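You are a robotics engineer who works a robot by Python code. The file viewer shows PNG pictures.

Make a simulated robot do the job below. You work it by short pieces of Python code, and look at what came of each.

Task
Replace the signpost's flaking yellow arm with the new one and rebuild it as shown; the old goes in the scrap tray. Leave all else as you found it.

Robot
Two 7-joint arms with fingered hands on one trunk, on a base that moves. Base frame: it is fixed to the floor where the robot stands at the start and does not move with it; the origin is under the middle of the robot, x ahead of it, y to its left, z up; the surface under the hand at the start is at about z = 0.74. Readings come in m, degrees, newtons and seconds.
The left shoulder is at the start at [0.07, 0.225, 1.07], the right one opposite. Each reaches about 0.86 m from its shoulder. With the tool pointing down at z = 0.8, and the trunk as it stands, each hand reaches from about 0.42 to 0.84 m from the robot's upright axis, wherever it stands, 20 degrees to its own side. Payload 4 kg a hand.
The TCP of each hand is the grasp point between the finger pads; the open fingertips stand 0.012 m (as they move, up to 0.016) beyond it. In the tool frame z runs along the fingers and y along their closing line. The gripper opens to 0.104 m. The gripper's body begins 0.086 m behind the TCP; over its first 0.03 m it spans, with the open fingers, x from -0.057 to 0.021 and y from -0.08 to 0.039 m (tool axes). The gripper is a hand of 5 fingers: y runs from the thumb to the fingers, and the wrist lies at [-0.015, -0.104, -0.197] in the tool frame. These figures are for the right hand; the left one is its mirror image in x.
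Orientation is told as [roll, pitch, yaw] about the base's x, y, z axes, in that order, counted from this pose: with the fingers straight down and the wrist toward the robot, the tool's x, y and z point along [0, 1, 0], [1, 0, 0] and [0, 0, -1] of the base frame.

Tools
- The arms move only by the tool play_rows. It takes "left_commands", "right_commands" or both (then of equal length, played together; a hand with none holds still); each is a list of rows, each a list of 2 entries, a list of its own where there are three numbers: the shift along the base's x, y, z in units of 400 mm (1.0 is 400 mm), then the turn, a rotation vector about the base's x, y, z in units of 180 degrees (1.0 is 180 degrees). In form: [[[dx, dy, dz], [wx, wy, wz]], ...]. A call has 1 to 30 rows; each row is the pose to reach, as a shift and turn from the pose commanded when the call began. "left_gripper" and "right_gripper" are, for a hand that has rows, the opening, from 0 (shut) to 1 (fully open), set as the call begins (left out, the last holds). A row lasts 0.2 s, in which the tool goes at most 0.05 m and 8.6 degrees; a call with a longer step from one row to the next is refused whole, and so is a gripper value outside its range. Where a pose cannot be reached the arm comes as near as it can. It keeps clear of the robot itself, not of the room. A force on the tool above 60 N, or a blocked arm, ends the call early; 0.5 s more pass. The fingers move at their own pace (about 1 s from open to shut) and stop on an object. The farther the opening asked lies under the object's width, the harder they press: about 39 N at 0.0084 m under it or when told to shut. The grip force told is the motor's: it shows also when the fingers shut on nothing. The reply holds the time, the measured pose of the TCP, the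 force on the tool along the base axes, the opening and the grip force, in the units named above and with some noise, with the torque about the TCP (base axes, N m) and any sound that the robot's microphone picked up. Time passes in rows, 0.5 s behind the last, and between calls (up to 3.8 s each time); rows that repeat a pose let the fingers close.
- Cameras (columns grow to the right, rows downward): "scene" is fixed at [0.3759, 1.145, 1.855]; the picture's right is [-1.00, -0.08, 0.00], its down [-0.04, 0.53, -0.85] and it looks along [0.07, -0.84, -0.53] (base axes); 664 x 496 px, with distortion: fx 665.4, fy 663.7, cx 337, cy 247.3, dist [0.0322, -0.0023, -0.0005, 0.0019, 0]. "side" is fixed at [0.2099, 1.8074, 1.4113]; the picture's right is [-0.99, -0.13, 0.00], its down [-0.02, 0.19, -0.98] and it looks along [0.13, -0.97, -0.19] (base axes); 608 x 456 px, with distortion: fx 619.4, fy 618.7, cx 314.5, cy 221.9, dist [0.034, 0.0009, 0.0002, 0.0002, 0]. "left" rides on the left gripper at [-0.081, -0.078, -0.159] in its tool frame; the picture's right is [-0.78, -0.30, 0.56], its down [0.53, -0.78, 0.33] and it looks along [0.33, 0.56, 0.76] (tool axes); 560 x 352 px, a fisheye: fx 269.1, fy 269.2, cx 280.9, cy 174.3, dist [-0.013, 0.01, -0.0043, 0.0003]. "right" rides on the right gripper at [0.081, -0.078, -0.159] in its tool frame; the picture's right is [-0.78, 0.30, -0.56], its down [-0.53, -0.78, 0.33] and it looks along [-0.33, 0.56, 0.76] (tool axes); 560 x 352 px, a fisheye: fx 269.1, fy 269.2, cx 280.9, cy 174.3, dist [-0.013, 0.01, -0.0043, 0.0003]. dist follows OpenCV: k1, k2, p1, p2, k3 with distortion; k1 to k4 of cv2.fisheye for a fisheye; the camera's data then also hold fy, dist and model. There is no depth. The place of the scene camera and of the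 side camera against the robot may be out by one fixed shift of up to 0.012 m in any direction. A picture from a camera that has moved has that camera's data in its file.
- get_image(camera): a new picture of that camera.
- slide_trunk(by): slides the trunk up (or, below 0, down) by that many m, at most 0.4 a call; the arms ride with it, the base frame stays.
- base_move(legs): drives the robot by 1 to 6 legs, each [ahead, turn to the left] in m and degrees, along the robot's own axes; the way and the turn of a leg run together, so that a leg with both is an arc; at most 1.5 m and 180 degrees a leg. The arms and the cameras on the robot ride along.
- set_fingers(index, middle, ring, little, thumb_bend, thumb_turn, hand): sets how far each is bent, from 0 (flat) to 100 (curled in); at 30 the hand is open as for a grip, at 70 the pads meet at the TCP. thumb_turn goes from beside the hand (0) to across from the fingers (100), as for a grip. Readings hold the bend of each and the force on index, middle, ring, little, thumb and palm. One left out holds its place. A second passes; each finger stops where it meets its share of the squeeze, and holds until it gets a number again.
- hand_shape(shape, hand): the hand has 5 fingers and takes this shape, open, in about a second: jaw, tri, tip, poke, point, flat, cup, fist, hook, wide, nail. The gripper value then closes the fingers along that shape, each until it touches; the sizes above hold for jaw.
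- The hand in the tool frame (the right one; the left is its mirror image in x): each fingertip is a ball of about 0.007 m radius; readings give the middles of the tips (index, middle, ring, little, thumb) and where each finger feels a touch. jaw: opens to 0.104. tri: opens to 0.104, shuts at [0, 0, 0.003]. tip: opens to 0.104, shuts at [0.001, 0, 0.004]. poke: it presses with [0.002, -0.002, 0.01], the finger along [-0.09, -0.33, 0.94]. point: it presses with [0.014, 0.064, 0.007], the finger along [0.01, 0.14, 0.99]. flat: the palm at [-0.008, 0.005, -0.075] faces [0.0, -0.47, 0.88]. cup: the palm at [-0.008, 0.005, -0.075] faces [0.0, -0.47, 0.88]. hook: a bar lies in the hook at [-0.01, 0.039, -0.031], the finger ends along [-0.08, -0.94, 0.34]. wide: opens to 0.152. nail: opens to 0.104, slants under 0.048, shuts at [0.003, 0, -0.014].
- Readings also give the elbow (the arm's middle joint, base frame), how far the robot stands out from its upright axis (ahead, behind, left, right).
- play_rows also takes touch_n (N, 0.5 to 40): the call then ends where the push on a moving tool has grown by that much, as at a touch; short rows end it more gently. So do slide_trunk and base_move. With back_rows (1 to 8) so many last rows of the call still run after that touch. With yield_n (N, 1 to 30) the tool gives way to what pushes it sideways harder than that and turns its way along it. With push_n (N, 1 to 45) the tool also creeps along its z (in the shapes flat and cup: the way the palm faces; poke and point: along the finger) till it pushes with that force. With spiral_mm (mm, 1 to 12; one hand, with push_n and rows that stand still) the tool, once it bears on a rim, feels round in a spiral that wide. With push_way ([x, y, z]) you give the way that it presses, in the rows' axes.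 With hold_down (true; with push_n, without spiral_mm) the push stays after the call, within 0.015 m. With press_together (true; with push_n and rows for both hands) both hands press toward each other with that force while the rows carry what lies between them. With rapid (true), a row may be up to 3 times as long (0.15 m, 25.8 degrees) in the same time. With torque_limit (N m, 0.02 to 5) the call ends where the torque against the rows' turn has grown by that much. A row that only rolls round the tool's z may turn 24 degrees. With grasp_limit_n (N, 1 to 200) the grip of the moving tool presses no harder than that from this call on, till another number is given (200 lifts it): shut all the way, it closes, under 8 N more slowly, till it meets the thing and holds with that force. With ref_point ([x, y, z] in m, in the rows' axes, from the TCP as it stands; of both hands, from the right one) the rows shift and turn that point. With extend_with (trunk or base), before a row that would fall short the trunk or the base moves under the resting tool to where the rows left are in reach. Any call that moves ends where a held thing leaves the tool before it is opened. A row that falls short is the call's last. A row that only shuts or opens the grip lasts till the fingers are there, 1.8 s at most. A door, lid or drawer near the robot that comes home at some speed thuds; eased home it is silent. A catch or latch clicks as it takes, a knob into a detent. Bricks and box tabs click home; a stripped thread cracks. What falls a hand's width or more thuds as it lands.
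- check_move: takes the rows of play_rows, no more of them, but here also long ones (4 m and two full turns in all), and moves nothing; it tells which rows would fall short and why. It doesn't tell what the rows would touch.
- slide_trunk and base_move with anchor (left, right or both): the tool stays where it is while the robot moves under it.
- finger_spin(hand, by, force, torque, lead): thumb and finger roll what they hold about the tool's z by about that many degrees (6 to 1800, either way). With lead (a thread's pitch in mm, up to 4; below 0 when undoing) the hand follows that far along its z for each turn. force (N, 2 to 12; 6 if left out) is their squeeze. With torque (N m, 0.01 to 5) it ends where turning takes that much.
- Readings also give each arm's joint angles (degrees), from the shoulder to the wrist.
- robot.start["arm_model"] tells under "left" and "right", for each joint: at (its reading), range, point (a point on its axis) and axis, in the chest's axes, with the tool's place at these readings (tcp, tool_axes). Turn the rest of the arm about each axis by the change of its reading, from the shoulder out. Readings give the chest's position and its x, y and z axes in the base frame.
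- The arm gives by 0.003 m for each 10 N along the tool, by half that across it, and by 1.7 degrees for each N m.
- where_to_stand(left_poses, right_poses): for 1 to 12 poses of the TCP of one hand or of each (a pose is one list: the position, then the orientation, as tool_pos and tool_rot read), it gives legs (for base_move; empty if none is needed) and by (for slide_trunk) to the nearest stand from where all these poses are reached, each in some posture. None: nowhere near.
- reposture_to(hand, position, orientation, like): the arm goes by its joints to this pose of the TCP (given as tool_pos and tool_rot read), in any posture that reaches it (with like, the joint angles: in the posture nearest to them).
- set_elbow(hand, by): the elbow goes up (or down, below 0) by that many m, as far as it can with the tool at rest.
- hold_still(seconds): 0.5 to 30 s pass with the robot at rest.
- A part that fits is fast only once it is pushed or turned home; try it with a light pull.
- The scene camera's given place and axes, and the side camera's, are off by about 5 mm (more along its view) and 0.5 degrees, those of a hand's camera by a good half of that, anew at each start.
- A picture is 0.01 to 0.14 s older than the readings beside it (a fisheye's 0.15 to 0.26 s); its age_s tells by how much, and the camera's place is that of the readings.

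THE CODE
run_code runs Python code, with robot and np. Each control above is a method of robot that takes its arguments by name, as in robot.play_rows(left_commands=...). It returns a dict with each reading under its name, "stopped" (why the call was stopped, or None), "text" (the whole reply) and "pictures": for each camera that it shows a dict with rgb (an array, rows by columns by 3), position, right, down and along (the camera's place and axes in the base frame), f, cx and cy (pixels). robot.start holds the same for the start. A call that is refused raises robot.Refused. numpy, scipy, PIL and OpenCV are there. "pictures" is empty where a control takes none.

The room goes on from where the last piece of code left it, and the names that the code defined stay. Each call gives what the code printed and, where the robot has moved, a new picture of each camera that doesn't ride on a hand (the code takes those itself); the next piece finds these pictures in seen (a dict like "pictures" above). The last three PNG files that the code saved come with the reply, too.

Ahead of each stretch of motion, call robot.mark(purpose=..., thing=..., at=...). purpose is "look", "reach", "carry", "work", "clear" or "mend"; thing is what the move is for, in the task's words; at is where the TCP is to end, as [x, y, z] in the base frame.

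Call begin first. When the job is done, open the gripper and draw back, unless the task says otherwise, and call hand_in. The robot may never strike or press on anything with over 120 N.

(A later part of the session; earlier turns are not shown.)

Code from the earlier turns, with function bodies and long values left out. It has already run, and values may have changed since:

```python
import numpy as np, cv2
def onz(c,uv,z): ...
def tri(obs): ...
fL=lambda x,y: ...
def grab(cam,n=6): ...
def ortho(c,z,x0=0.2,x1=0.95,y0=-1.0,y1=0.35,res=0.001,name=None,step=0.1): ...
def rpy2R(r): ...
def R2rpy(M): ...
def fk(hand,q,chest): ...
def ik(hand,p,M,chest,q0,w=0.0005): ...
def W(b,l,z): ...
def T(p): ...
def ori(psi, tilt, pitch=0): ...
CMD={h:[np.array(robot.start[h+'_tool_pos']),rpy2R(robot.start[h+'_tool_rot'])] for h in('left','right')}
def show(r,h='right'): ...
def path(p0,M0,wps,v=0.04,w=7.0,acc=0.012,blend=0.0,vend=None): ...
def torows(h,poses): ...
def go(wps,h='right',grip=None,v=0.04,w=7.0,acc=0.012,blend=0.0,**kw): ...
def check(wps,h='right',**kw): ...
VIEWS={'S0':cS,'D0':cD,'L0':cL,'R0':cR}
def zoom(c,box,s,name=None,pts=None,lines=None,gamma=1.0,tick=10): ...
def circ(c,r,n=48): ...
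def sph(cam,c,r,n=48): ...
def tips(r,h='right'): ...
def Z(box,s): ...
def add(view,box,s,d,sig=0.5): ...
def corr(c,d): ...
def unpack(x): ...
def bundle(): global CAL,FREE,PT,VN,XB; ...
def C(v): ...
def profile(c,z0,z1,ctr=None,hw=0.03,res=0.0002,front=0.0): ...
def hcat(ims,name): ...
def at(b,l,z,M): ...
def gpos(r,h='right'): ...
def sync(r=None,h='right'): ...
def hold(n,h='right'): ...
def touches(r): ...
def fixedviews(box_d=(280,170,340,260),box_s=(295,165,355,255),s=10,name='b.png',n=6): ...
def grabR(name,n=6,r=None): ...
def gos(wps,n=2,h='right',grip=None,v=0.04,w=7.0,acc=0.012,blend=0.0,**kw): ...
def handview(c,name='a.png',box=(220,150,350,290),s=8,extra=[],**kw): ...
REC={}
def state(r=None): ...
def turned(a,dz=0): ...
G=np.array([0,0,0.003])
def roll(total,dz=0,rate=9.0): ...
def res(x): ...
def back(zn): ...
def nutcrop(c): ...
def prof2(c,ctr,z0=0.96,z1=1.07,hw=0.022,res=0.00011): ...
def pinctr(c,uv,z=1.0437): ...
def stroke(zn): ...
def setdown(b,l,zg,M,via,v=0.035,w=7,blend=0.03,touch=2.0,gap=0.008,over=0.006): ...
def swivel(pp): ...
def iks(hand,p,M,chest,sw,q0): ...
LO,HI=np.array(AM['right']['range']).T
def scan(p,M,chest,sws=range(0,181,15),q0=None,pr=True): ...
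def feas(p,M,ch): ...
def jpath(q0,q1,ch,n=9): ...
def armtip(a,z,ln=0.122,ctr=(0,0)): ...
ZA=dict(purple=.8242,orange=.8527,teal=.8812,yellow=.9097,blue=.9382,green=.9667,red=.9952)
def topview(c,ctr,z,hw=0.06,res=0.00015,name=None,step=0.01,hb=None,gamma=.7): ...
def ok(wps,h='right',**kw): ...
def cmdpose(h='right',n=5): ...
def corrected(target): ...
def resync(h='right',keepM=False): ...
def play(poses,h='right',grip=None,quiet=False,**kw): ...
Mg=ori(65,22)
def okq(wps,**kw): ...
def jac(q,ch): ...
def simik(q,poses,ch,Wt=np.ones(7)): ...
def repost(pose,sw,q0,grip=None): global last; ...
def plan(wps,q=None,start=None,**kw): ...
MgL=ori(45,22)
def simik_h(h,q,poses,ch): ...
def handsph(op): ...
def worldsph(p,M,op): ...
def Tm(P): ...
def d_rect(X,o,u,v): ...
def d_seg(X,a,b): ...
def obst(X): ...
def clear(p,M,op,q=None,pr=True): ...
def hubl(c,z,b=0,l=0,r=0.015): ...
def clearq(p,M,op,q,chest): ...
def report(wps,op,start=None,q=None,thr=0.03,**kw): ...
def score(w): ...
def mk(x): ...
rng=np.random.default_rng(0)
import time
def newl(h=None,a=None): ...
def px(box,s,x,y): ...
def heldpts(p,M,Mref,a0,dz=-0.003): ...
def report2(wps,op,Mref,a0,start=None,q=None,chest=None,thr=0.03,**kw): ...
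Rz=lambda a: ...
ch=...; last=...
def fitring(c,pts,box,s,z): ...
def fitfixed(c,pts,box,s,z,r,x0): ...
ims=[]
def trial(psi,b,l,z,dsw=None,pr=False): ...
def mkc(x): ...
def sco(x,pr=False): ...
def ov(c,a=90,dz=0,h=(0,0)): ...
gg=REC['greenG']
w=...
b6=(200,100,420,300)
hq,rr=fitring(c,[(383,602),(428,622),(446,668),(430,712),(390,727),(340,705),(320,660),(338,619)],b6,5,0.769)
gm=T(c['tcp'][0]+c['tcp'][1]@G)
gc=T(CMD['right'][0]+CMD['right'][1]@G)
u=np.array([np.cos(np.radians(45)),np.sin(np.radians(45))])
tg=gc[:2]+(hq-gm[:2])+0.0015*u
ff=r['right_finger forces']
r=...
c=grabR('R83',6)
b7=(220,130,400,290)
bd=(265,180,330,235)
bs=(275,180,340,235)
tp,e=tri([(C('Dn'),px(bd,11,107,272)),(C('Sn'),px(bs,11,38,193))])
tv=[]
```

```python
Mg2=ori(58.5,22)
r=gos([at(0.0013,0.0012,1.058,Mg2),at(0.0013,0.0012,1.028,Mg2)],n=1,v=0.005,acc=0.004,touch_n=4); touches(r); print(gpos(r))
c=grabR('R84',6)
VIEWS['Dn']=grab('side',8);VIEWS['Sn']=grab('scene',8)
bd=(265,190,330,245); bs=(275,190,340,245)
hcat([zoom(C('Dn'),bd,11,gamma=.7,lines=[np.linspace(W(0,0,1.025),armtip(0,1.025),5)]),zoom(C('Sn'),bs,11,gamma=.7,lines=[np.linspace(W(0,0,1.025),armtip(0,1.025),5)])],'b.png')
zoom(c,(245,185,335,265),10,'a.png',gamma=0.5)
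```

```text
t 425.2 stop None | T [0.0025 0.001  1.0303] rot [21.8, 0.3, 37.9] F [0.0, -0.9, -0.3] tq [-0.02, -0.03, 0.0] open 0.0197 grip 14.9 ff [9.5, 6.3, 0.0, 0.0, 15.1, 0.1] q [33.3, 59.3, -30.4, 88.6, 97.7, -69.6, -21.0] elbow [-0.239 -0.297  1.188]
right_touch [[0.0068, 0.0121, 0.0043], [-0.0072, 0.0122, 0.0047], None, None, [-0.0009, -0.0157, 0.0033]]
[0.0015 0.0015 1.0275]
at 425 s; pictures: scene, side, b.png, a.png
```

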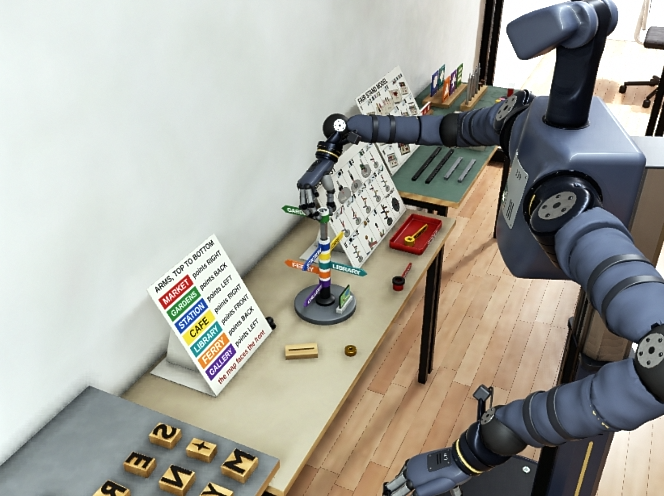

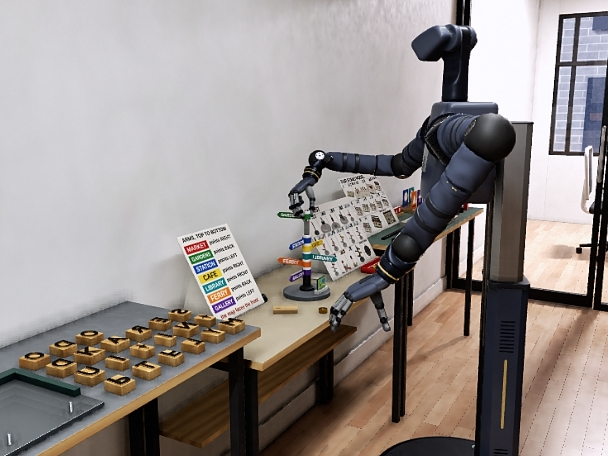

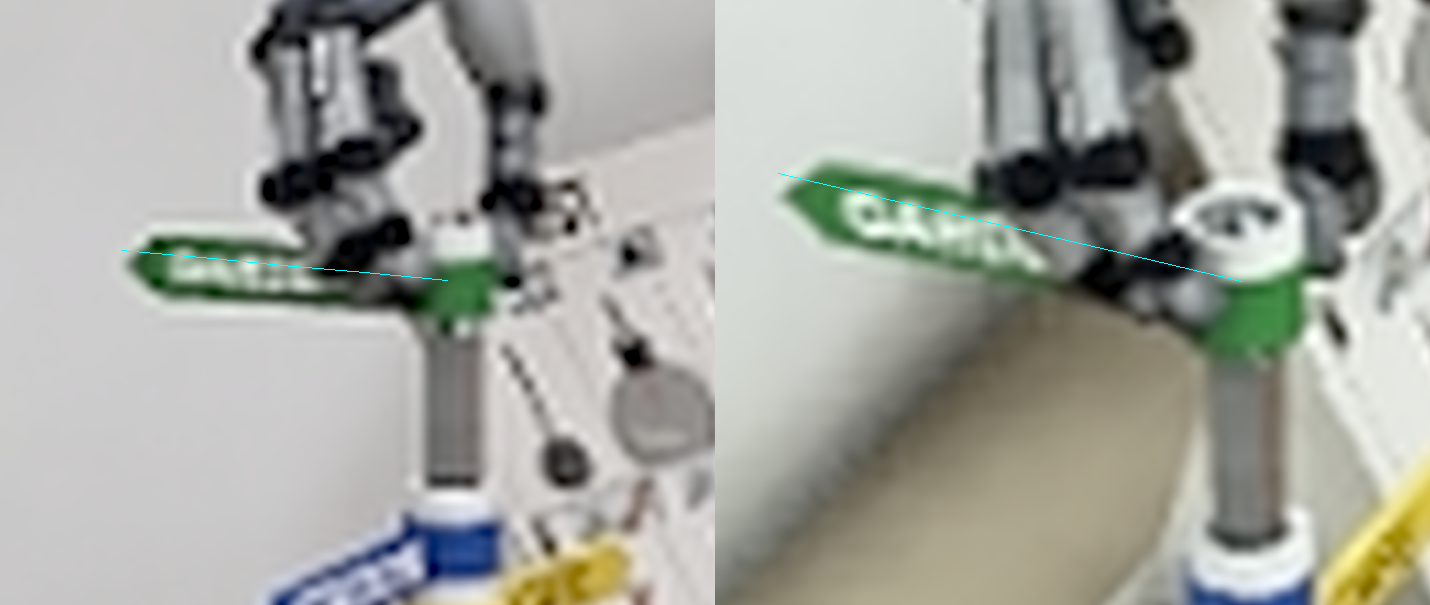

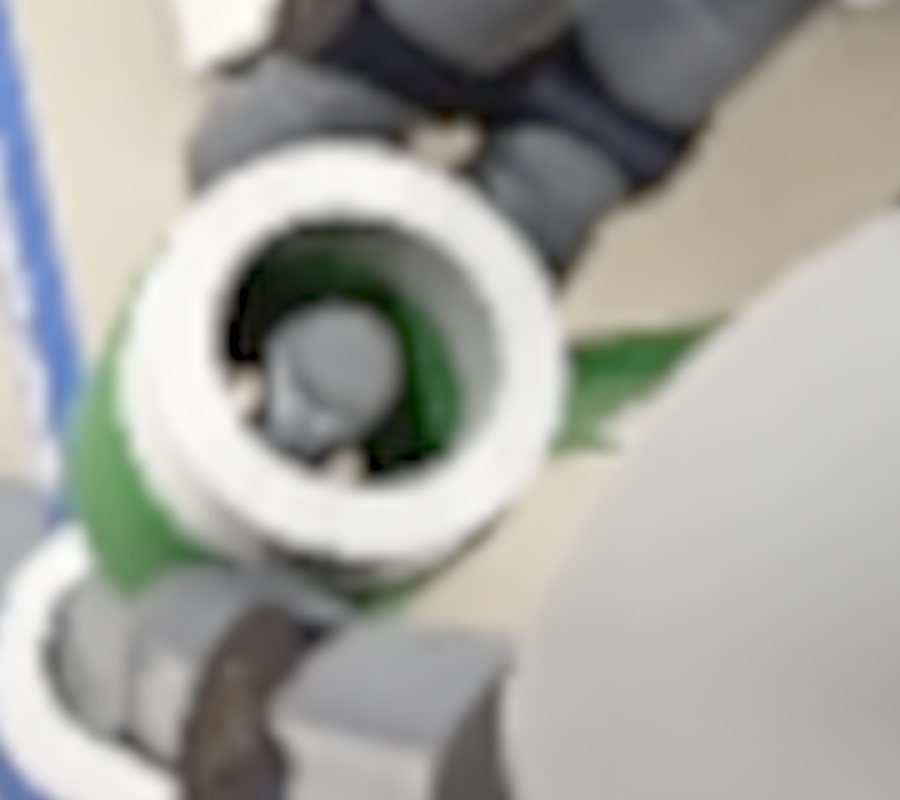

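```python
r=go([at(0.0005,0.0006,1.022,Mg2),at(0.0005,0.0006,0.976,Mg2),at(0.0005,0.0006,0.965,Mg2)+(0.002,)],v=0.005,acc=0.004,touch_n=4.5); touches(r); print(gpos(r))
c=grabR('R85',6)
hcat([handview(C('R45'),None,box=b7,s=4),handview(c,None,box=b7,s=4)],'a.png')
fixedviews(box_d=(275,190,345,280),box_s=(290,190,360,280),s=9)
```

```text
t 428.9 stop stopped in row 16 (right hand): the force on the tool changed by as much as was asked; the commanded pose now lies on the row's line, as far along as the tool got | T [ 0.0023 -0.0006  0.9742] rot [21.7, 0.3, 37.9] F [1.3, 0.1, 1.1] tq [-0.06, 0.01, -0.02] open 0.0196 grip 14.8 ff [9.9, 6.2, 0.0, 0.0, 15.1, 0.0] q [29.1, 56.2, -31.2, 84.4, 96.3, -65.6, -26.6] elbow [-0.249 -0.286  1.167]
right_touch [[0.0064, 0.0122, 0.0044], [-0.0066, 0.0128, 0.0051], None, None, [-0.0013, -0.0164, 0.0026]]
[ 0.0013 -0.      0.9714]
at 429 s; pictures: scene, side, a.png, b.png
```

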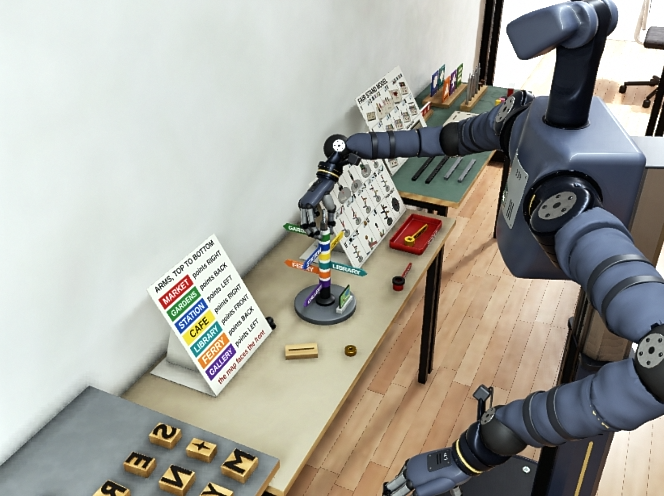

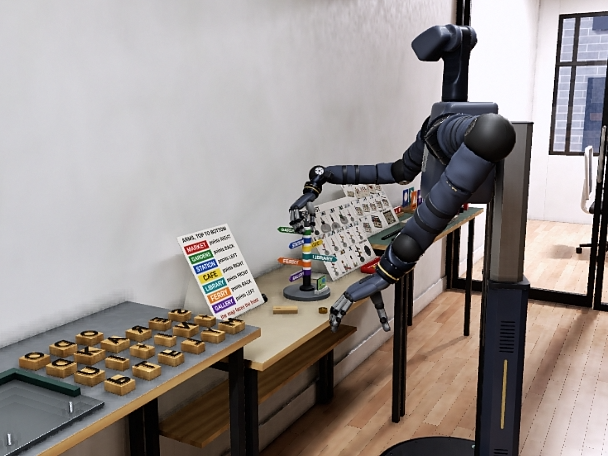

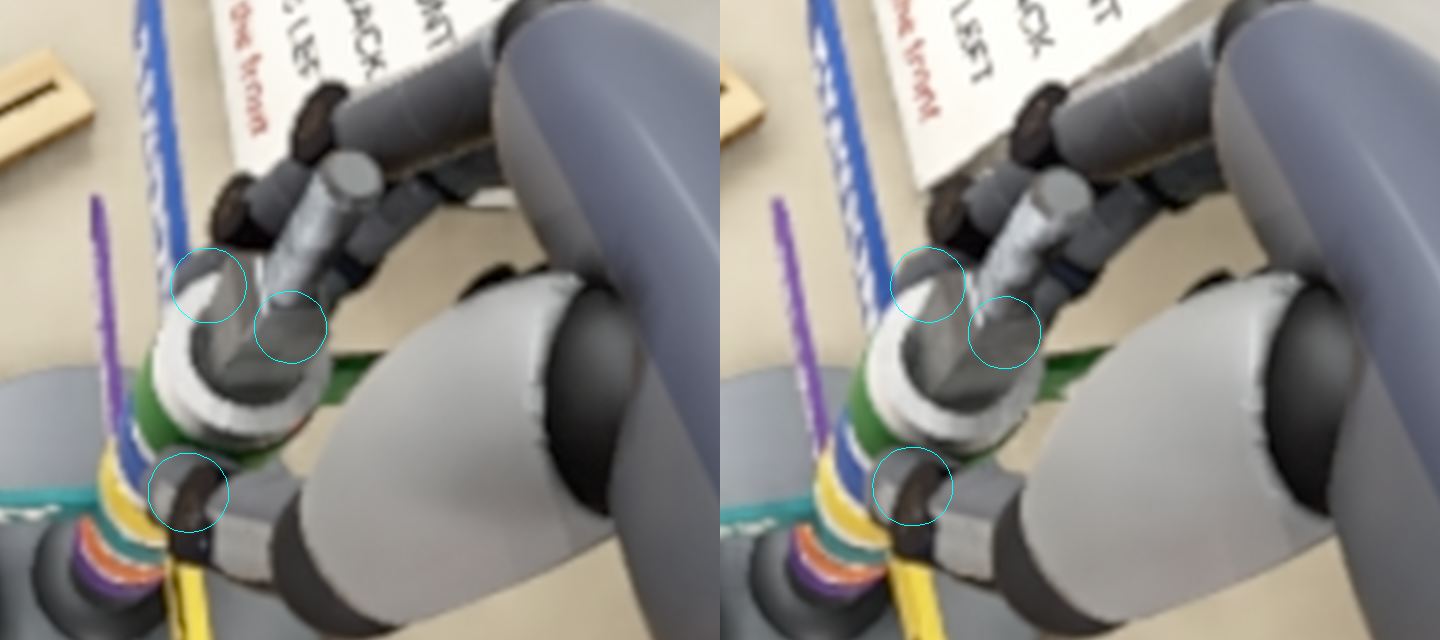

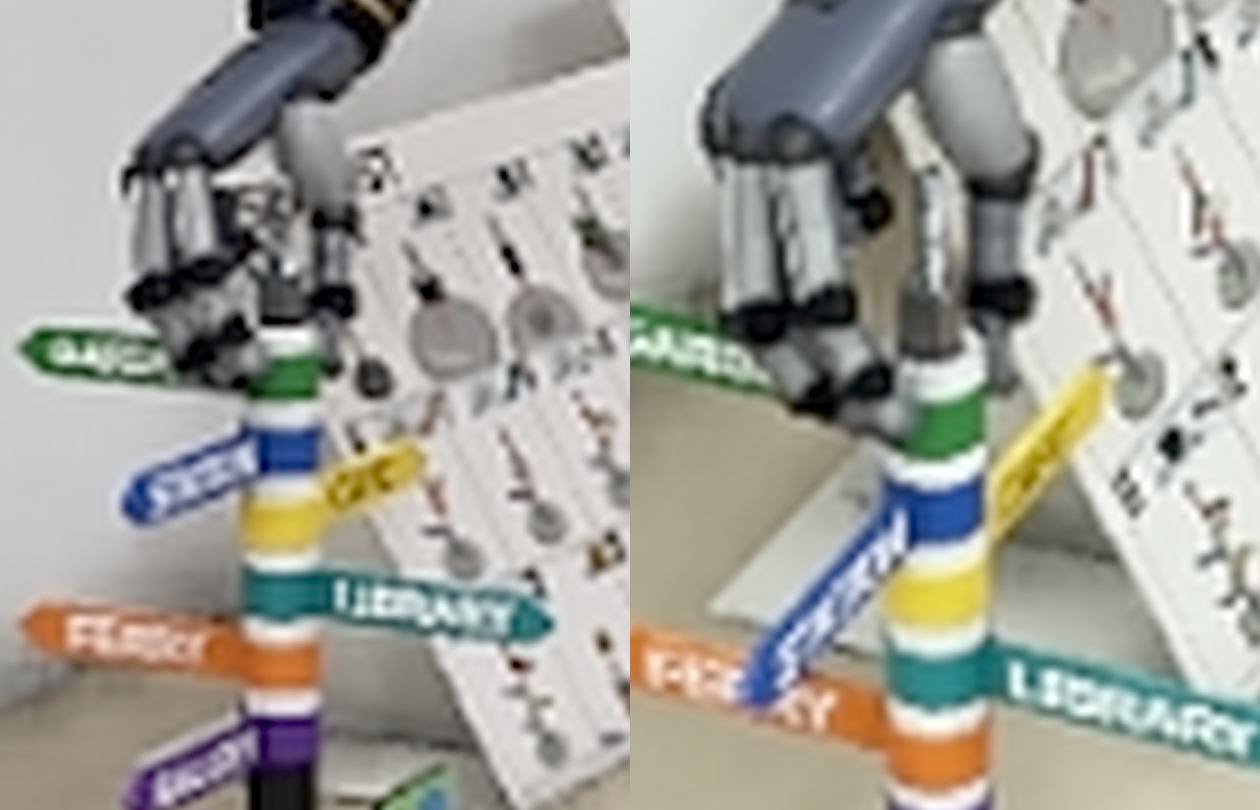

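```python
ON=['purple','orange','teal','yellow','blue','green']
rg=REC['redG']; g=gpos(last); Mr=ori(0,0)
w=[at(g[0],g[1],1.04,Mg2)+(0.03,),at(g[0],g[1],1.08,Mg2),at(-0.07,-0.05,1.07,ori(25,15)),at(-0.15,-0.15,0.92,ori(0,4)),at(rg[0],rg[1],0.81,Mr),at(rg[0],rg[1],0.782,Mr)]
Q=report(w,0.046,blend=0.02,thr=0.025); print(ok(w,blend=0.02))
wb=[at(rg[0],rg[1],0.80,Mr),at(-0.10,-0.12,0.98,ori(-10,0)),at(-0.02,-0.03,1.072,Mr),at(0,0,1.072,Mr),at(0,0,0.998,Mr)]
q_=simik(Q[-1],[at(*rg,Mr)],ch)[-1]
Q2=report2(wb,0.022,Mr,-90,start=at(*rg,Mr),q=q_,blend=0.02,thr=0.02)
```

```text
rows 19 margin [77. 45. 69. 11. 65. 42. 54.] q2max 102.0 end [ 12.  76. -78. 109. -17. -46. 118.] maxstep 20.0 err 0.0 sw -131
[0.001 0.    0.983] [ 30  57 -31  85  97 -67 -25] {'post': (0.0137, 25), 'green': (0.0124, 7)}
[0.001 0.    1.007] [ 31  58 -30  87  97 -68 -23] {'post': (0.014, 25), 'green': (0.0234, 7)}
[0.001 0.    1.037] [ 33  60 -29  89  98 -70 -20] {'post': (0.0183, 25)}
[ 0.001 -0.     1.069] [ 36  61 -29  91  99 -73 -17] {}
[-0.01  -0.008  1.078] [ 32  66 -27  98  98 -68 -10] {}
[-0.024 -0.018  1.076] [ 25  73 -25 105  96 -60  -2] {'post': (0.0208, 7)}
[-0.039 -0.028  1.074] [ 18  81 -24 112  93 -50   8] {'post': (0.0241, 7)}
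[-0.053 -0.038  1.072] [ 13  91 -25 119  88 -39  21] {}
[-0.068 -0.049  1.069] [ 11  99 -30 125  76 -31  40] {}
[-0.083 -0.067  1.045] [ 12 102 -39 129  57 -28  60] {}
[-0.1   -0.087  1.015] [ 16 102 -50 132  37 -29  77] {}
[-0.116 -0.107  0.984] [ 18 101 -60 133  20 -33  92] {}
[-0.132 -0.127  0.954] [ 19  99 -67 133   7 -38 104] {}
[-0.147 -0.146  0.923] [ 17  96 -73 132  -2 -44 113] {}
[-0.15  -0.154  0.886] [ 15  91 -75 127  -7 -46 115] {}
[-0.15  -0.159  0.847] [ 14  85 -76 120 -11 -47 116] {}
[-0.15  -0.163  0.813] [ 13  80 -77 115 -14 -47 117] {}
[-0.149 -0.164  0.792] [ 12  77 -78 111 -16 -46 118] {}
[-0.149 -0.164  0.782] [ 12  76 -78 109 -17 -46 118] {}
True
[-0.149 -0.164  0.76 ] [ 11  73 -78 104 -19 -45 120] {} held {}
[-0.149 -0.164  0.782] [ 12  76 -78 109 -17 -46 118] {} held {}
[-0.146 -0.16   0.813] [ 14  80 -77 114 -12 -48 116] {} held {}
[-0.136 -0.152  0.849] [ 16  83 -76 120  -5 -51 112] {} held {}
[-0.126 -0.143  0.885] [ 20  86 -73 125   2 -55 108] {} held {}
[-0.116 -0.134  0.92 ] [ 23  88 -70 130  10 -58 104] {} held {}
[-0.107 -0.126  0.956] [ 27  89 -67 133  18 -63 101] {} held {}
[-0.093 -0.112  0.987] [ 31  89 -63 135  26 -67  96] {} held {}
[-0.074 -0.09   1.01 ] [ 35  85 -59 133  32 -71  89] {} held {}
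[-0.053 -0.068  1.033] [ 40  81 -56 131  37 -75  82] {} held {}
[-0.033 -0.045  1.057] [ 44  76 -54 128  41 -79  76] {} held {}
[-0.013 -0.02   1.072] [ 49  69 -53 124  42 -83  71] {} held {}
[-0.    -0.     1.057] [ 49  65 -55 121  40 -84  71] {'post': (0.014, 25)} held {'post': -0.003}
[-0.     0.     1.027] [ 46  64 -56 119  36 -80  73] {'post': (0.007, 25)} held {'post': -0.017}
[-0.     0.     1.007] [ 44  63 -58 118  33 -78  74] {'post': (0.003, 25)} held {'post': -0.02, 'green': 0.015}
[-0.     0.     0.998] [ 43  63 -58 117  32 -77  74] {'post': (0.0025, 25), 'green': (0.0118, 7)} held {'post': -0.021, 'green': 0.008}
at 429 s; pictures: scene, side
```

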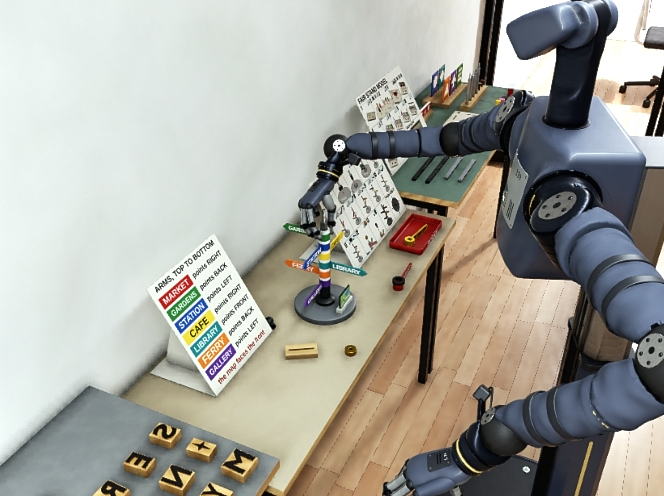

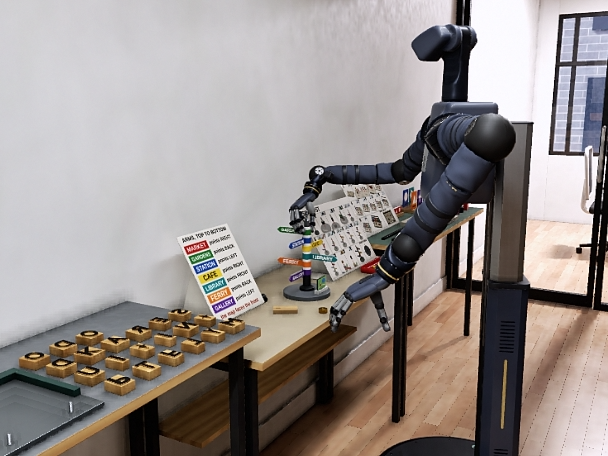

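```python
qn=np.array(last['right_joint angles'])
def mkr(x): return [at(g[0],g[1],1.035,Mg2)+(0.03,),at(g[0],g[1],1.07,ori(x[0],x[1])),at(x[2],x[3],x[4],ori(x[5],x[6],x[7])),at(x[8],x[9],x[10],ori(x[11],x[12],x[13])),at(rg[0],rg[1],0.81,Mr),at(rg[0],rg[1],0.782,Mr)]
def sco(x,pr=False):
    w=mkr(x); ps=path(*CMD['right'],w,blend=0.02,acc=0.05); Q=simik(qn,ps,ch); cl=1
    for p,qq in list(zip(ps,Q))[3:-2]:
        c=clearq(*p,0.046,qq,ch); c.pop('new'); cl=min(cl,*[v[0] for v in c.values()])
    m=np.minimum(Q-LO,HI-Q).min()
    if pr: print(len(ps),cl,m,Q[:,1].max(),Q[-1].round(),swivel(fk('right',Q[-1],ch)[2]))
    return max(Q[:,1].max(),76)+max(0,12-m)*3+max(0,0.018-cl)*3000+(100 if Q[-1][5]>0 else 0)+len(ps)*1.0
x=np.array([45,15, -0.03,-0.05,1.07,-5,5,-5, -0.11,-0.14,0.93,-15,0,-10.]); sc=np.array([6,4,.02,.02,.01,8,5,5,.02,.02,.03,8,5,5])
best=sco(x,True); t0=time.time()
while time.time()-t0<50:
    y=x+sc*rng.normal(size=len(x))*(rng.random(len(x))<0.35)
    s=sco(y)
    if s<best: best,x=s,y
print(best,x.round(3)); sco(x,True)
w=mkr(x); Q=report(w,0.046,blend=0.02,thr=0.025)
q_=simik(Q[-1],[at(*rg,Mr)],ch)[-1]
Q2=plan(wb,start=at(*rg,Mr),q=q_,blend=0.02)
```

```text
21 0.0219 9.047809911432012 83.62810370864176 [-12.  72. -49. 109. -14. -44. 108.] -122.16026347512398
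93.3580528354055 [42.98   6.018  0.017 -0.045  1.038 32.883  5.466  4.097 -0.098 -0.109
  0.902  1.883 -8.736 14.253]
16 0.0188 24.130892974176646 77.3580528354055 [-17.  71. -42. 109. -13. -43. 104.] -119.36441471667861
rows 18 margin [ 48.  70. 105.  24.  67.  46.  67.] q2max 77.0 end [-17.  71. -42. 109. -13. -43. 104.] maxstep 16.0 err 0.0 sw -119
[0.001 0.    0.983] [ 30  57 -31  85  97 -67 -26] {'post': (0.0137, 25), 'green': (0.0124, 7)}
[0.001 0.    1.006] [ 31  58 -30  87  97 -68 -23] {'post': (0.0139, 25), 'green': (0.0227, 7)}
[0.001 0.    1.032] [ 33  60 -30  90  97 -69 -20] {'post': (0.0183, 25)}
[ 0.001 -0.     1.045] [ 32  63 -30  96  93 -66 -13] {'post': (0.0186, 25)}
[ 0.001 -0.     1.055] [ 32  66 -30 102  85 -63  -3] {'post': (0.022, 25)}
[ 0.001 -0.     1.066] [ 32  68 -31 108  77 -62   7] {}
[ 0.008 -0.018  1.057] [ 31  69 -31 109  72 -61  13] {'post': (0.0197, 0)}
[ 0.013 -0.044  1.036] [ 29  71 -32 107  69 -61  18] {}
[-0.007 -0.059  1.009] [ 24  73 -33 111  62 -60  28] {'post': (0.023, 2)}
[-0.031 -0.072  0.981] [ 20  74 -35 115  54 -61  39] {'post': (0.0248, 4)}
[-0.055 -0.085  0.954] [ 16  74 -36 118  46 -64  49] {}
[-0.078 -0.098  0.926] [ 12  73 -38 119  39 -68  58] {'yellow': (0.0202, 9)}
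[-0.1   -0.112  0.897] [  8  73 -40 120  32 -68  66] {}
[-0.118 -0.13   0.867] [ -1  76 -41 120  21 -58  77] {}
[-0.134 -0.148  0.837] [-10  77 -42 118   5 -50  92] {}
[-0.147 -0.161  0.811] [-17  76 -42 114  -8 -46 103] {}
[-0.149 -0.164  0.792] [-18  73 -42 111 -12 -44 105] {}
[-0.149 -0.164  0.782] [-17  71 -42 109 -13 -43 104] {}
rows 16 margin [ 48.  58. 104.   9. 127.  24.  67.] q2max 89.0 end [ 26.  55. -35. 117.  27. -83.  63.] maxstep 11.0 err 0.0 sw -65
at 429 s; pictures: none, as the robot has not moved
```

```python
x=np.array([45,8, 0.0,-0.06,1.06,32,4,3, -0.11,-0.125,0.92,3,-6,10.]); sco(x,True)
w=mkr(x); Q=report(w,0.046,blend=0.02,thr=0.03); okk=ok(w,blend=0.02)
if okk and Q[:,1].max()<86:
    robot.mark(purpose='clear',thing='green arm',at=W(0,0,1.07).tolist())
    r=play(hold(2),grip=0.45)
    robot.mark(purpose='reach',thing='red arm',at=at(*rg,Mr)[0].tolist())
    r=gos(w,n=2,blend=0.02); print(gpos(r))
    c=grabR('R86',6)
    handview(c,'a.png',box=(200,150,380,310),s=6,extra=[circ(W(rg[0],rg[1],0.7405),.015),circ(W(rg[0],rg[1],0.7605),.015),circ(W(rg[0],rg[1],0.7685),.01725),circ(W(rg[0],rg[1],0.7685),.01)])
    fixedviews(box_d=(275,200,345,290),box_s=(370,245,420,305),s=10)
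```

```text
16 0.0192 18.980719716660488 84.22045409038003 [-14.  72. -46. 109. -14. -44. 106.] -121.12718736378709
rows 18 margin [ 51.  63. 101.  19.  67.  46.  65.] q2max 84.0 end [-14.  72. -46. 109. -14. -44. 106.] maxstep 14.0 err 0.0 sw -121
[0.001 0.    0.983] [ 30  57 -31  85  97 -67 -26] {'post': (0.0137, 25), 'blue': (0.0277, 0), 'green': (0.0124, 7)}
[0.001 0.    1.006] [ 31  58 -30  87  97 -68 -23] {'post': (0.014, 25), 'green': (0.0229, 7)}
[0.001 0.    1.032] [ 33  60 -30  90  97 -69 -20] {'post': (0.0183, 25)}
[ 0.001 -0.     1.046] [ 32  63 -29  96  93 -66 -12] {'post': (0.0189, 25)}
[ 0.001 -0.     1.059] [ 32  66 -30 103  85 -63  -3] {'post': (0.0236, 25)}
[ 0.001 -0.005  1.068] [ 32  68 -30 108  78 -62   7] {'post': (0.028, 0)}
[ 0.001 -0.032  1.065] [ 29  73 -30 111  74 -60  14] {'post': (0.0194, 0)}
[-0.004 -0.059  1.056] [ 25  78 -29 113  70 -58  22] {}
[-0.024 -0.074  1.029] [ 20  81 -31 117  63 -55  33] {}
[-0.047 -0.088  1.   ] [ 15  84 -33 121  54 -54  45] {}
[-0.07  -0.101  0.971] [ 10  84 -36 123  44 -56  57] {}
[-0.093 -0.115  0.942] [  7  83 -38 125  36 -59  67] {}
[-0.113 -0.128  0.911] [  2  82 -41 125  28 -59  76] {}
[-0.126 -0.14   0.877] [ -4  82 -43 123  15 -53  87] {}
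[-0.138 -0.152  0.842] [-10  80 -45 119   1 -48  98] {}
[-0.147 -0.162  0.812] [-14  77 -46 114 -10 -46 106] {}
[-0.149 -0.164  0.792] [-15  74 -46 111 -13 -44 107] {}
[-0.149 -0.164  0.782] [-14  72 -46 109 -14 -44 106] {}
t 430.6 stop None | T [0.0011 0.0013 0.9745] rot [21.8, 0.3, 37.9] F [-1.2, 0.7, 0.5] tq [0.01, -0.02, -0.02] open 0.0471 grip 0.1 ff [0.0, 0.0, 0.1, 0.0, 0.0, 0.1] q [29.1, 56.2, -31.2, 84.3, 96.3, -65.6, -26.6] elbow [-0.249 -0.284  1.166]
t 434.9 stop None | T [-0.151  -0.1647  0.7858] rot [0.2, -0.4, -21.1] F [0.3, -1.3, 0.1] tq [0.01, 0.01, 0.0] open 0.0471 grip 0.1 ff [0.0, 0.0, 0.1, 0.0, 0.0, 0.1] q [-14.4, 72.1, -46.4, 109.0, -14.5, -43.8, 107.3] elbow [-0.348 -0.369  1.209]
[-0.1509 -0.1647  0.7828]
at 435 s; pictures: scene, side, a.png, b.png
```

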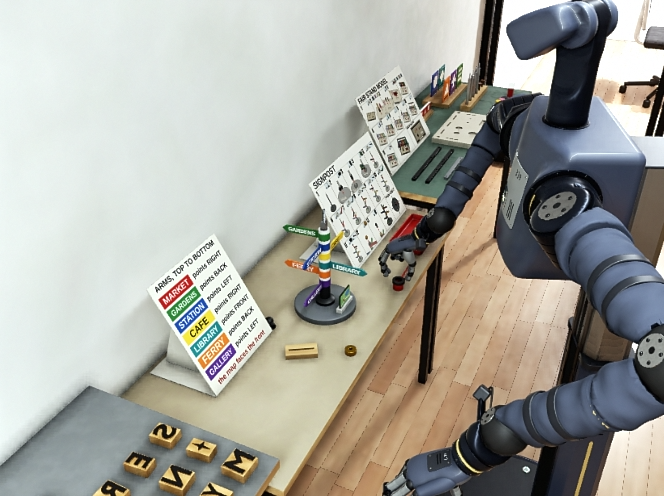

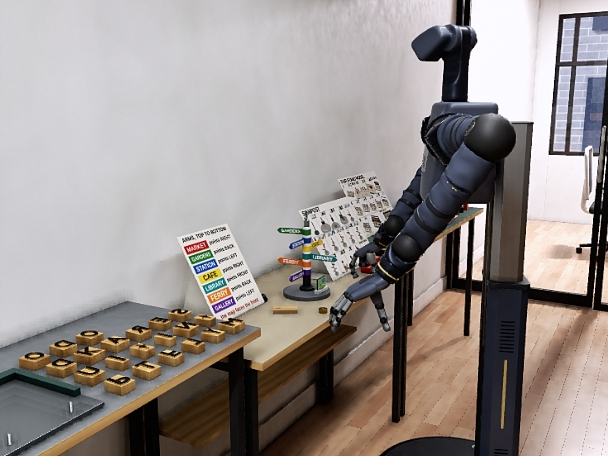

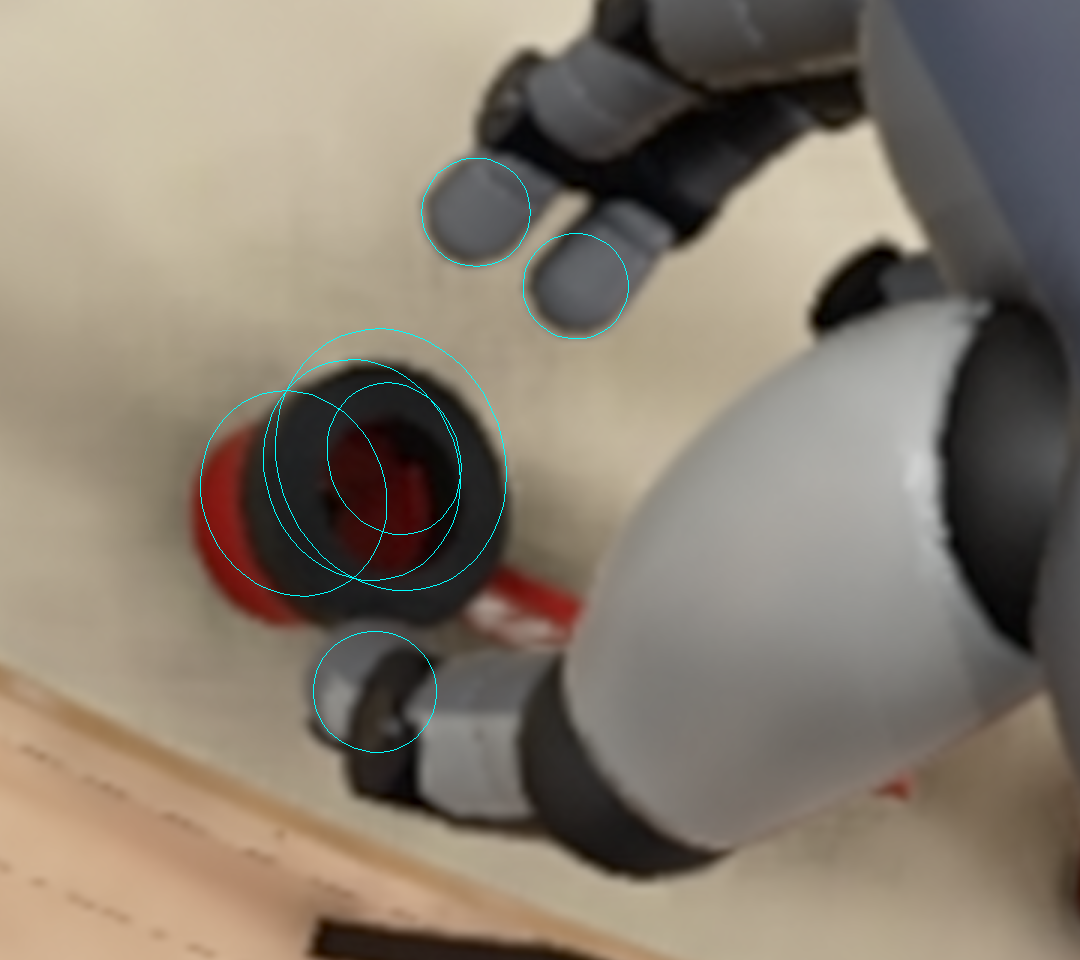

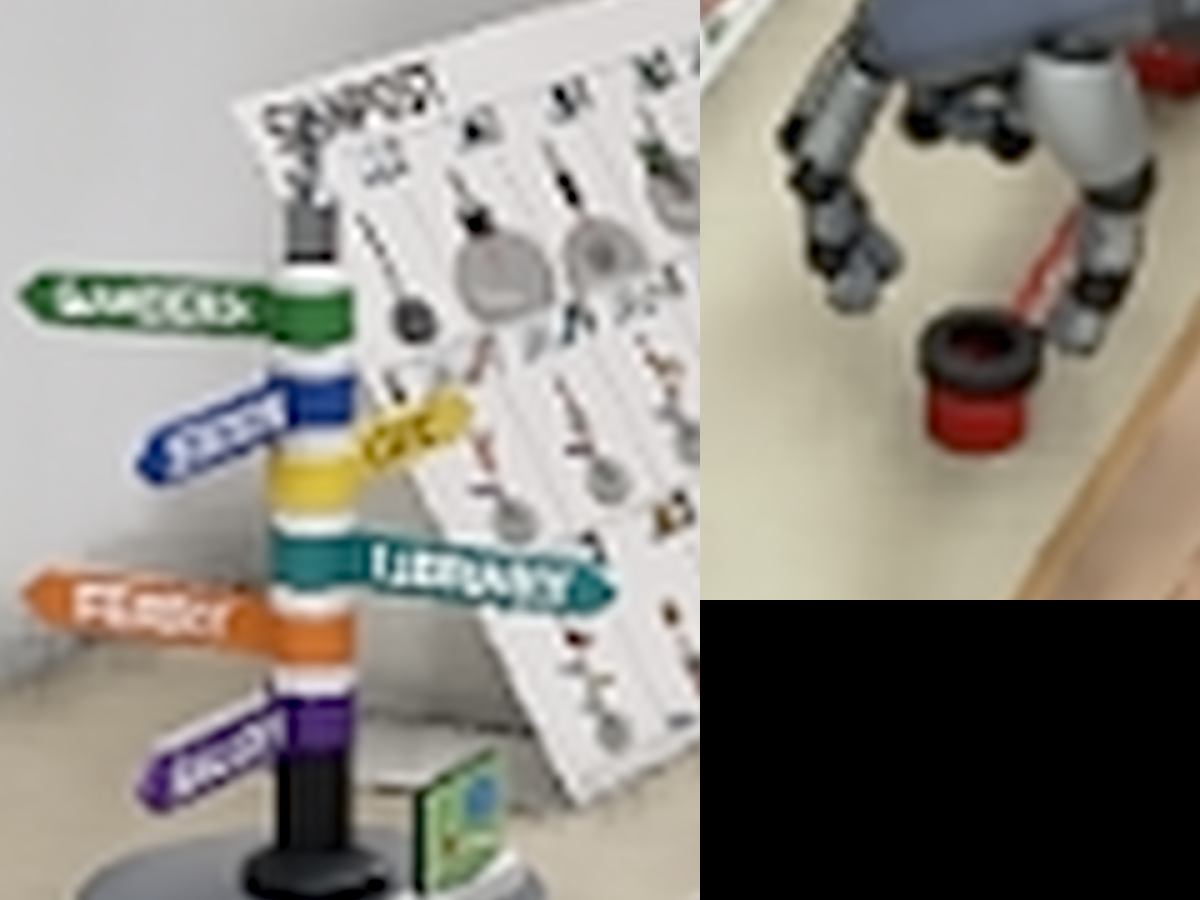

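```python
b8=(200,150,380,310)
hb=fitfixed(c,[(191,510),(200,465),(225,435),(203,565),(240,610),(280,625)],b8,6,0.7405,0.015,rg[:2]); print('hub',hb)
co,rr=fitring(c,[(390,363),(450,385),(495,450),(511,520),(495,575),(450,617)],b8,6,0.7685); print('collar outer',co,rr)
co=fitfixed(c,[(390,363),(450,385),(495,450),(511,520),(495,575),(450,617)],b8,6,0.7685,0.01725,hb); print(co)
ci,rr=fitring(c,[(385,417),(435,440),(461,500),(445,552),(400,570),(350,545),(328,485),(345,435)],b8,6,0.7685); print('collar inner',ci,rr)
tp=T(onz(c,px(b8,6,908,795),0.7505)); print(tp,np.degrees(np.arctan2(*(tp[:2]-hb)[::-1])),np.linalg.norm(tp[:2]-hb))
zoom(c,(220,195,320,275),10,'a.png',gamma=0.45,lines=[circ(W(*hb,0.7405),.015),circ(W(*co,0.7605),.01725),circ(W(*co,0.7685),.01725),circ(W(*co,0.7685),.01),np.linspace(W(*hb,0.7605),W(tp[0],tp[1],0.7605),8)])
```

```text
hub [-0.1538 -0.1633]
collar outer [-0.1537 -0.1651] 0.017430088197512295
[-0.1535 -0.1653]
collar inner [-0.1536 -0.1649] 0.009952646210527551
[-0.151  -0.2852  0.7505] -88.6807168844681 0.12190997421692468
at 435 s; pictures: a.png
```

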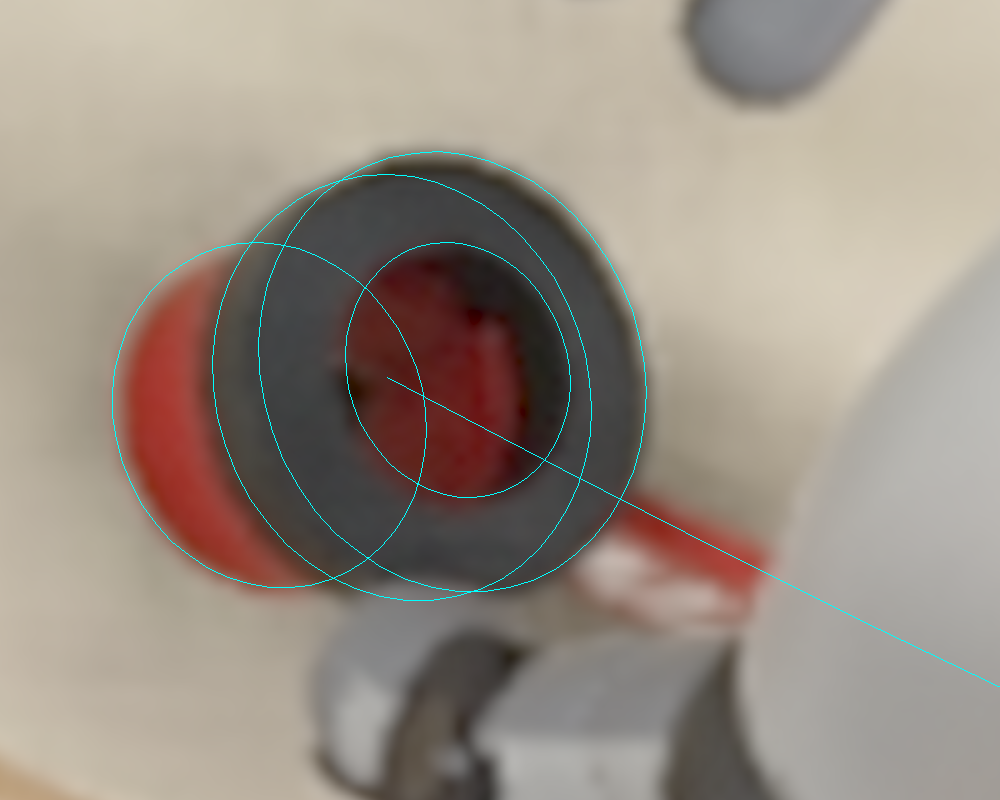

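```python
tg=np.array([-0.1509,-0.1629])
r=go([at(tg[0],tg[1],0.774,Mr),at(tg[0],tg[1],0.7505,Mr)],v=0.009,acc=0.005)
r=play(hold(4),grip=0.0,grasp_limit_n=15); touches(r); print(gpos(r),r['right_fingertips'])
c=grabR('R87',6); REC['red2']=state()
zoom(c,(220,165,420,325),5,'a.png',gamma=0.5)
qn=np.array(last['right_joint angles'])
def mkr(x): return [at(tg[0],tg[1],0.78,Mr)+(0.02,),at(x[0],x[1],x[2],ori(x[3],0)),at(x[4],x[5],x[6],ori(x[7],0)),at(-0.005,-0.012,1.07,Mr),at(0,0,1.07,Mr),at(0,0,1.06,Mr)]
def sco(x,pr=False):
    w=mkr(x); ps=path(*CMD['right'],w,blend=0.02,acc=0.05,v=0.03); Q=simik(qn,ps,ch); cl=1
    for p,qq in list(zip(ps,Q))[2:-2]:
        c=clearq(*p,0.022,qq,ch); c.pop('new'); D=obst(heldpts(*p,Mr,-89)); cl=min(cl,*[v[0] for v in c.values()],*[v.min()-0.013 for k,v in D.items() if k!='table'])
    m=np.minimum(Q-LO,HI-Q).min()
    if pr: print(len(ps),cl,m,Q[:,1].max(),Q[-1].round(),swivel(fk('right',Q[-1],ch)[2]))
    return max(Q[:,1].max(),76)+max(0,12-m)*3+max(0,0.02-cl)*3000+(100 if Q[-1][5]>0 else 0)+len(ps)*1.0
for x in ([-0.11,-0.12,0.88,0,-0.05,-0.06,1.03,0],[-0.10,-0.10,0.85,0,-0.06,-0.06,1.0,0],[-0.10,-0.10,0.85,-10,-0.06,-0.05,1.0,-10],[-0.10,-0.10,0.85,10,-0.06,-0.05,1.0,10]):
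    print(sco(np.array(x),True))
```

```text
t 436.1 stop None | T [-0.1504 -0.1628  0.7537] rot [0.1, -0.2, -21.1] F [-0.4, 0.4, 1.1] tq [0.01, 0.0, 0.02] open 0.0471 grip 0.0 ff [0.1, 0.0, 0.1, 0.1, 0.0, 0.1] q [-13.8, 66.7, -46.7, 102.6, -17.4, -41.2, 106.7] elbow [-0.358 -0.36   1.181]
t 438.2 stop None | T [-0.1505 -0.1628  0.7538] rot [0.2, -0.4, -21.1] F [0.7, -0.1, 0.5] tq [-0.03, -0.01, 0.01] open 0.0218 grip 9.9 ff [4.2, 5.7, 0.1, 0.0, 10.2, 0.0] q [-13.9, 66.7, -46.7, 102.6, -17.4, -41.2, 106.7] elbow [-0.358 -0.36   1.181]
right_touch [[0.0064, 0.0144, 0.004], [-0.0067, 0.0141, 0.0036], None, None, [-0.0003, -0.0154, 0.0038]]
[-0.1505 -0.1628  0.7508] [[0.0096, 0.0185, 0.0039], [-0.0091, 0.0188, 0.0047], [-0.0244, -0.0068, -0.0621], [-0.0368, -0.0062, -0.0668], [0.0, -0.0204, 0.0021]]
15 0.0157 13.59728612675977 80.95311034196399 [ 35.  58. -36. 121.  35. -90.  63.] -66.21857931549
108.853110341964
15 0.009 14.502538595243067 75.95938926857762 [ 36.  59. -38. 121.  36. -89.  64.] -67.18611322669813
124.0
15 0.0072 14.492804362559525 71.43192842876643 [ 35.  58. -36. 121.  35. -90.  63.] -66.13896017835664
129.4
15 0.0056 15.132363188285325 78.69388417251182 [ 37.  59. -39. 121.  36. -89.  65.] -68.19752450261238
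136.8938841725118
at 438 s; pictures: scene, side, a.png
```

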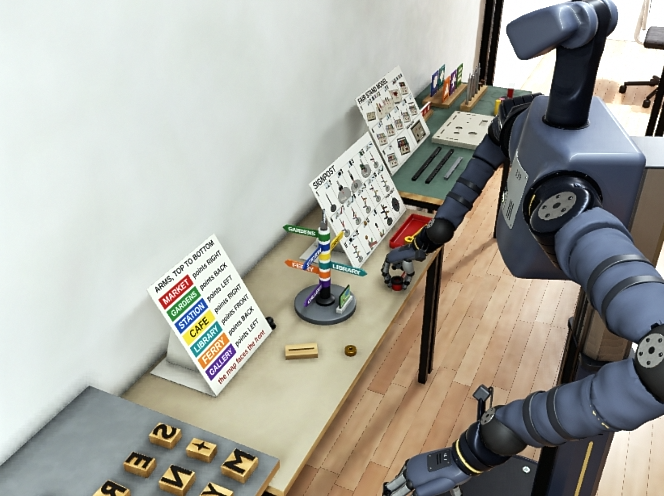

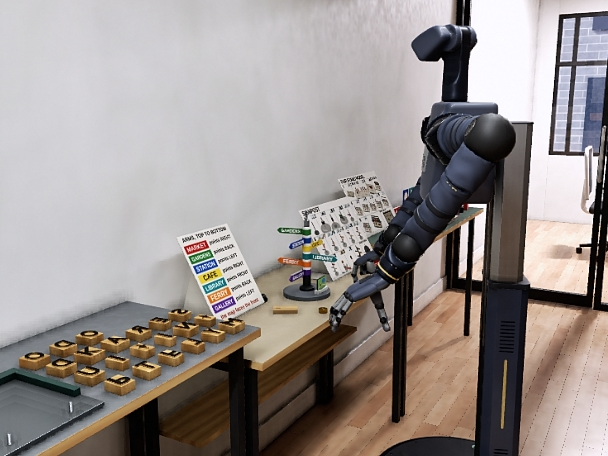

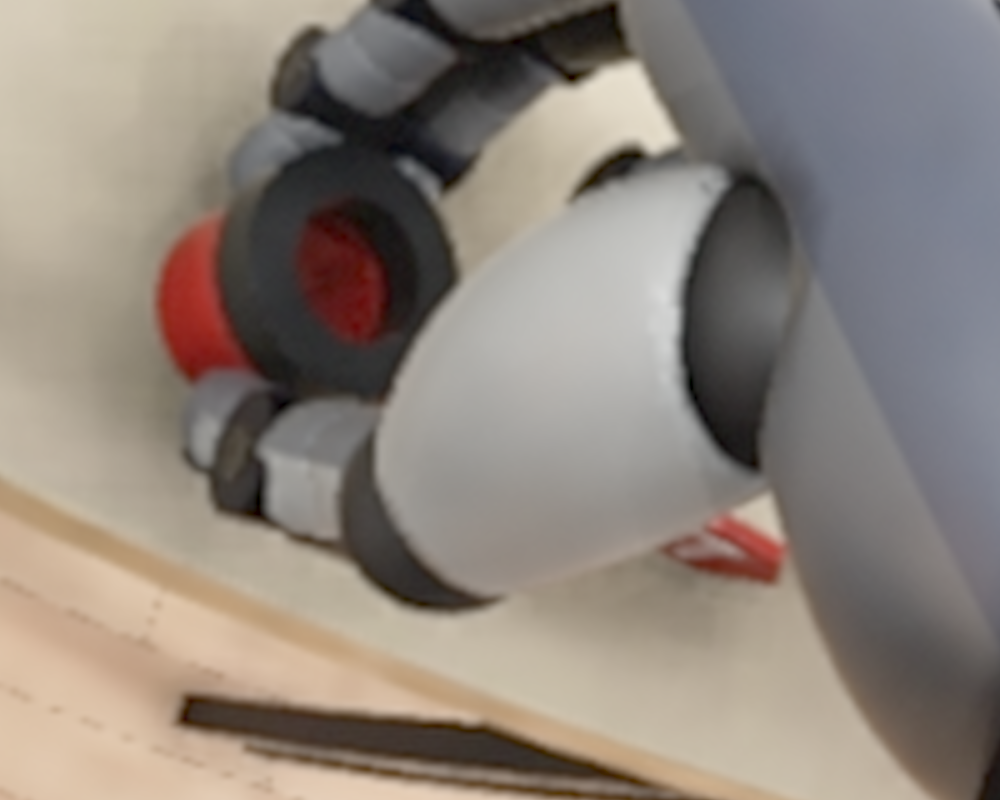

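```python
x=np.array([-0.11,-0.125,0.88,0,-0.055,-0.075,1.045,0]); w=mkr(x)
w[3]=at(-0.005,-0.012,1.075,Mr); w[4]=at(0.001,0,1.073,Mr); w[5]=at(0.001,0,1.061,Mr)
Q=report2(w,0.022,Mr,-89,blend=0.02,v=0.03,thr=0.028); okk=ok(w,blend=0.02,v=0.03)
if okk and Q[:,1].max()<85:
    robot.mark(purpose='carry',thing='red arm',at=at(0,0,0.9955,Mr)[0].tolist())
    r=gos(w,n=2,blend=0.02,v=0.03,acc=0.01); touches(r); print(gpos(r))
    c=grabR('R88',6)
    zoom(c,(200,165,420,325),5,'a.png',gamma=0.5)
    VIEWS['Dn']=grab('side',8);VIEWS['Sn']=grab('scene',8)
    bd=(285,180,340,235); bs=(300,175,355,230); g=gpos(r)
    L=[np.linspace(W(0,0,g[2]),armtip(-90,g[2]),5),circ(W(0,0,g[2]-0.01),.015)]
    hcat([zoom(C('Dn'),bd,12,gamma=.7,lines=L),zoom(C('Sn'),bs,12,gamma=.7,lines=L)],'b.png')
```

```text
[-0.151 -0.163  0.762] [-14  69 -47 105 -16 -42 106] {} held {}
[-0.149 -0.161  0.781] [-14  71 -46 108 -14 -44 106] {} held {}
[-0.141 -0.154  0.804] [-13  74 -46 112 -10 -46 104] {} held {}
[-0.131 -0.144  0.829] [-10  77 -45 116  -5 -48 101] {} held {}
[-0.12  -0.135  0.854] [ -8  79 -44 120   0 -50  98] {} held {}
[-0.11  -0.125  0.88 ] [ -5  80 -43 123   6 -53  95] {} held {}
[-0.101 -0.117  0.907] [ -3  82 -41 126  11 -55  93] {} held {}
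[-0.092 -0.109  0.933] [  0  84 -40 128  17 -57  90] {} held {}
[-0.083 -0.101  0.96 ] [  3  85 -37 130  22 -60  86] {} held {}
[-0.075 -0.093  0.986] [  7  85 -35 131  28 -63  83] {} held {}
[-0.066 -0.085  1.013] [ 11  84 -33 132  34 -67  79] {} held {}
[-0.056 -0.076  1.038] [ 15  82 -30 132  38 -72  75] {} held {}
[-0.042 -0.058  1.053] [ 21  75 -30 130  40 -79  70] {} held {}
[-0.025 -0.037  1.063] [ 28  67 -31 127  39 -85  66] {'post': (0.0247, 0)} held {}
[-0.008 -0.015  1.072] [ 34  61 -33 123  38 -90  63] {'post': (0.0215, 0)} held {'post': 0.017}
[-0.001 -0.003  1.067] [ 35  58 -35 121  36 -91  62] {'post': (0.0204, 0)} held {'post': 0.007}
[ 0.001 -0.     1.061] [ 35  57 -36 121  35 -90  63] {'post': (0.0157, 25)} held {'post': 0.001}
t 442.2 stop None | T [-0.0003  0.0006  1.0644] rot [0.2, -0.3, -21.2] F [-0.1, -0.1, 0.2] tq [-0.01, -0.02, 0.01] open 0.0221 grip 10.5 ff [4.1, 5.8, 0.1, 0.0, 9.8, 0.0] q [34.1, 57.5, -34.9, 121.1, 34.5, -90.1, 62.9] elbow [-0.239 -0.284  1.179]
right_touch [[0.0056, 0.0143, 0.0031], [-0.0067, 0.0147, 0.0039], None, None, [0.0004, -0.015, 0.003]]
[-0.0003  0.0006  1.0614]
at 442 s; pictures: scene, side, a.png, b.png
```

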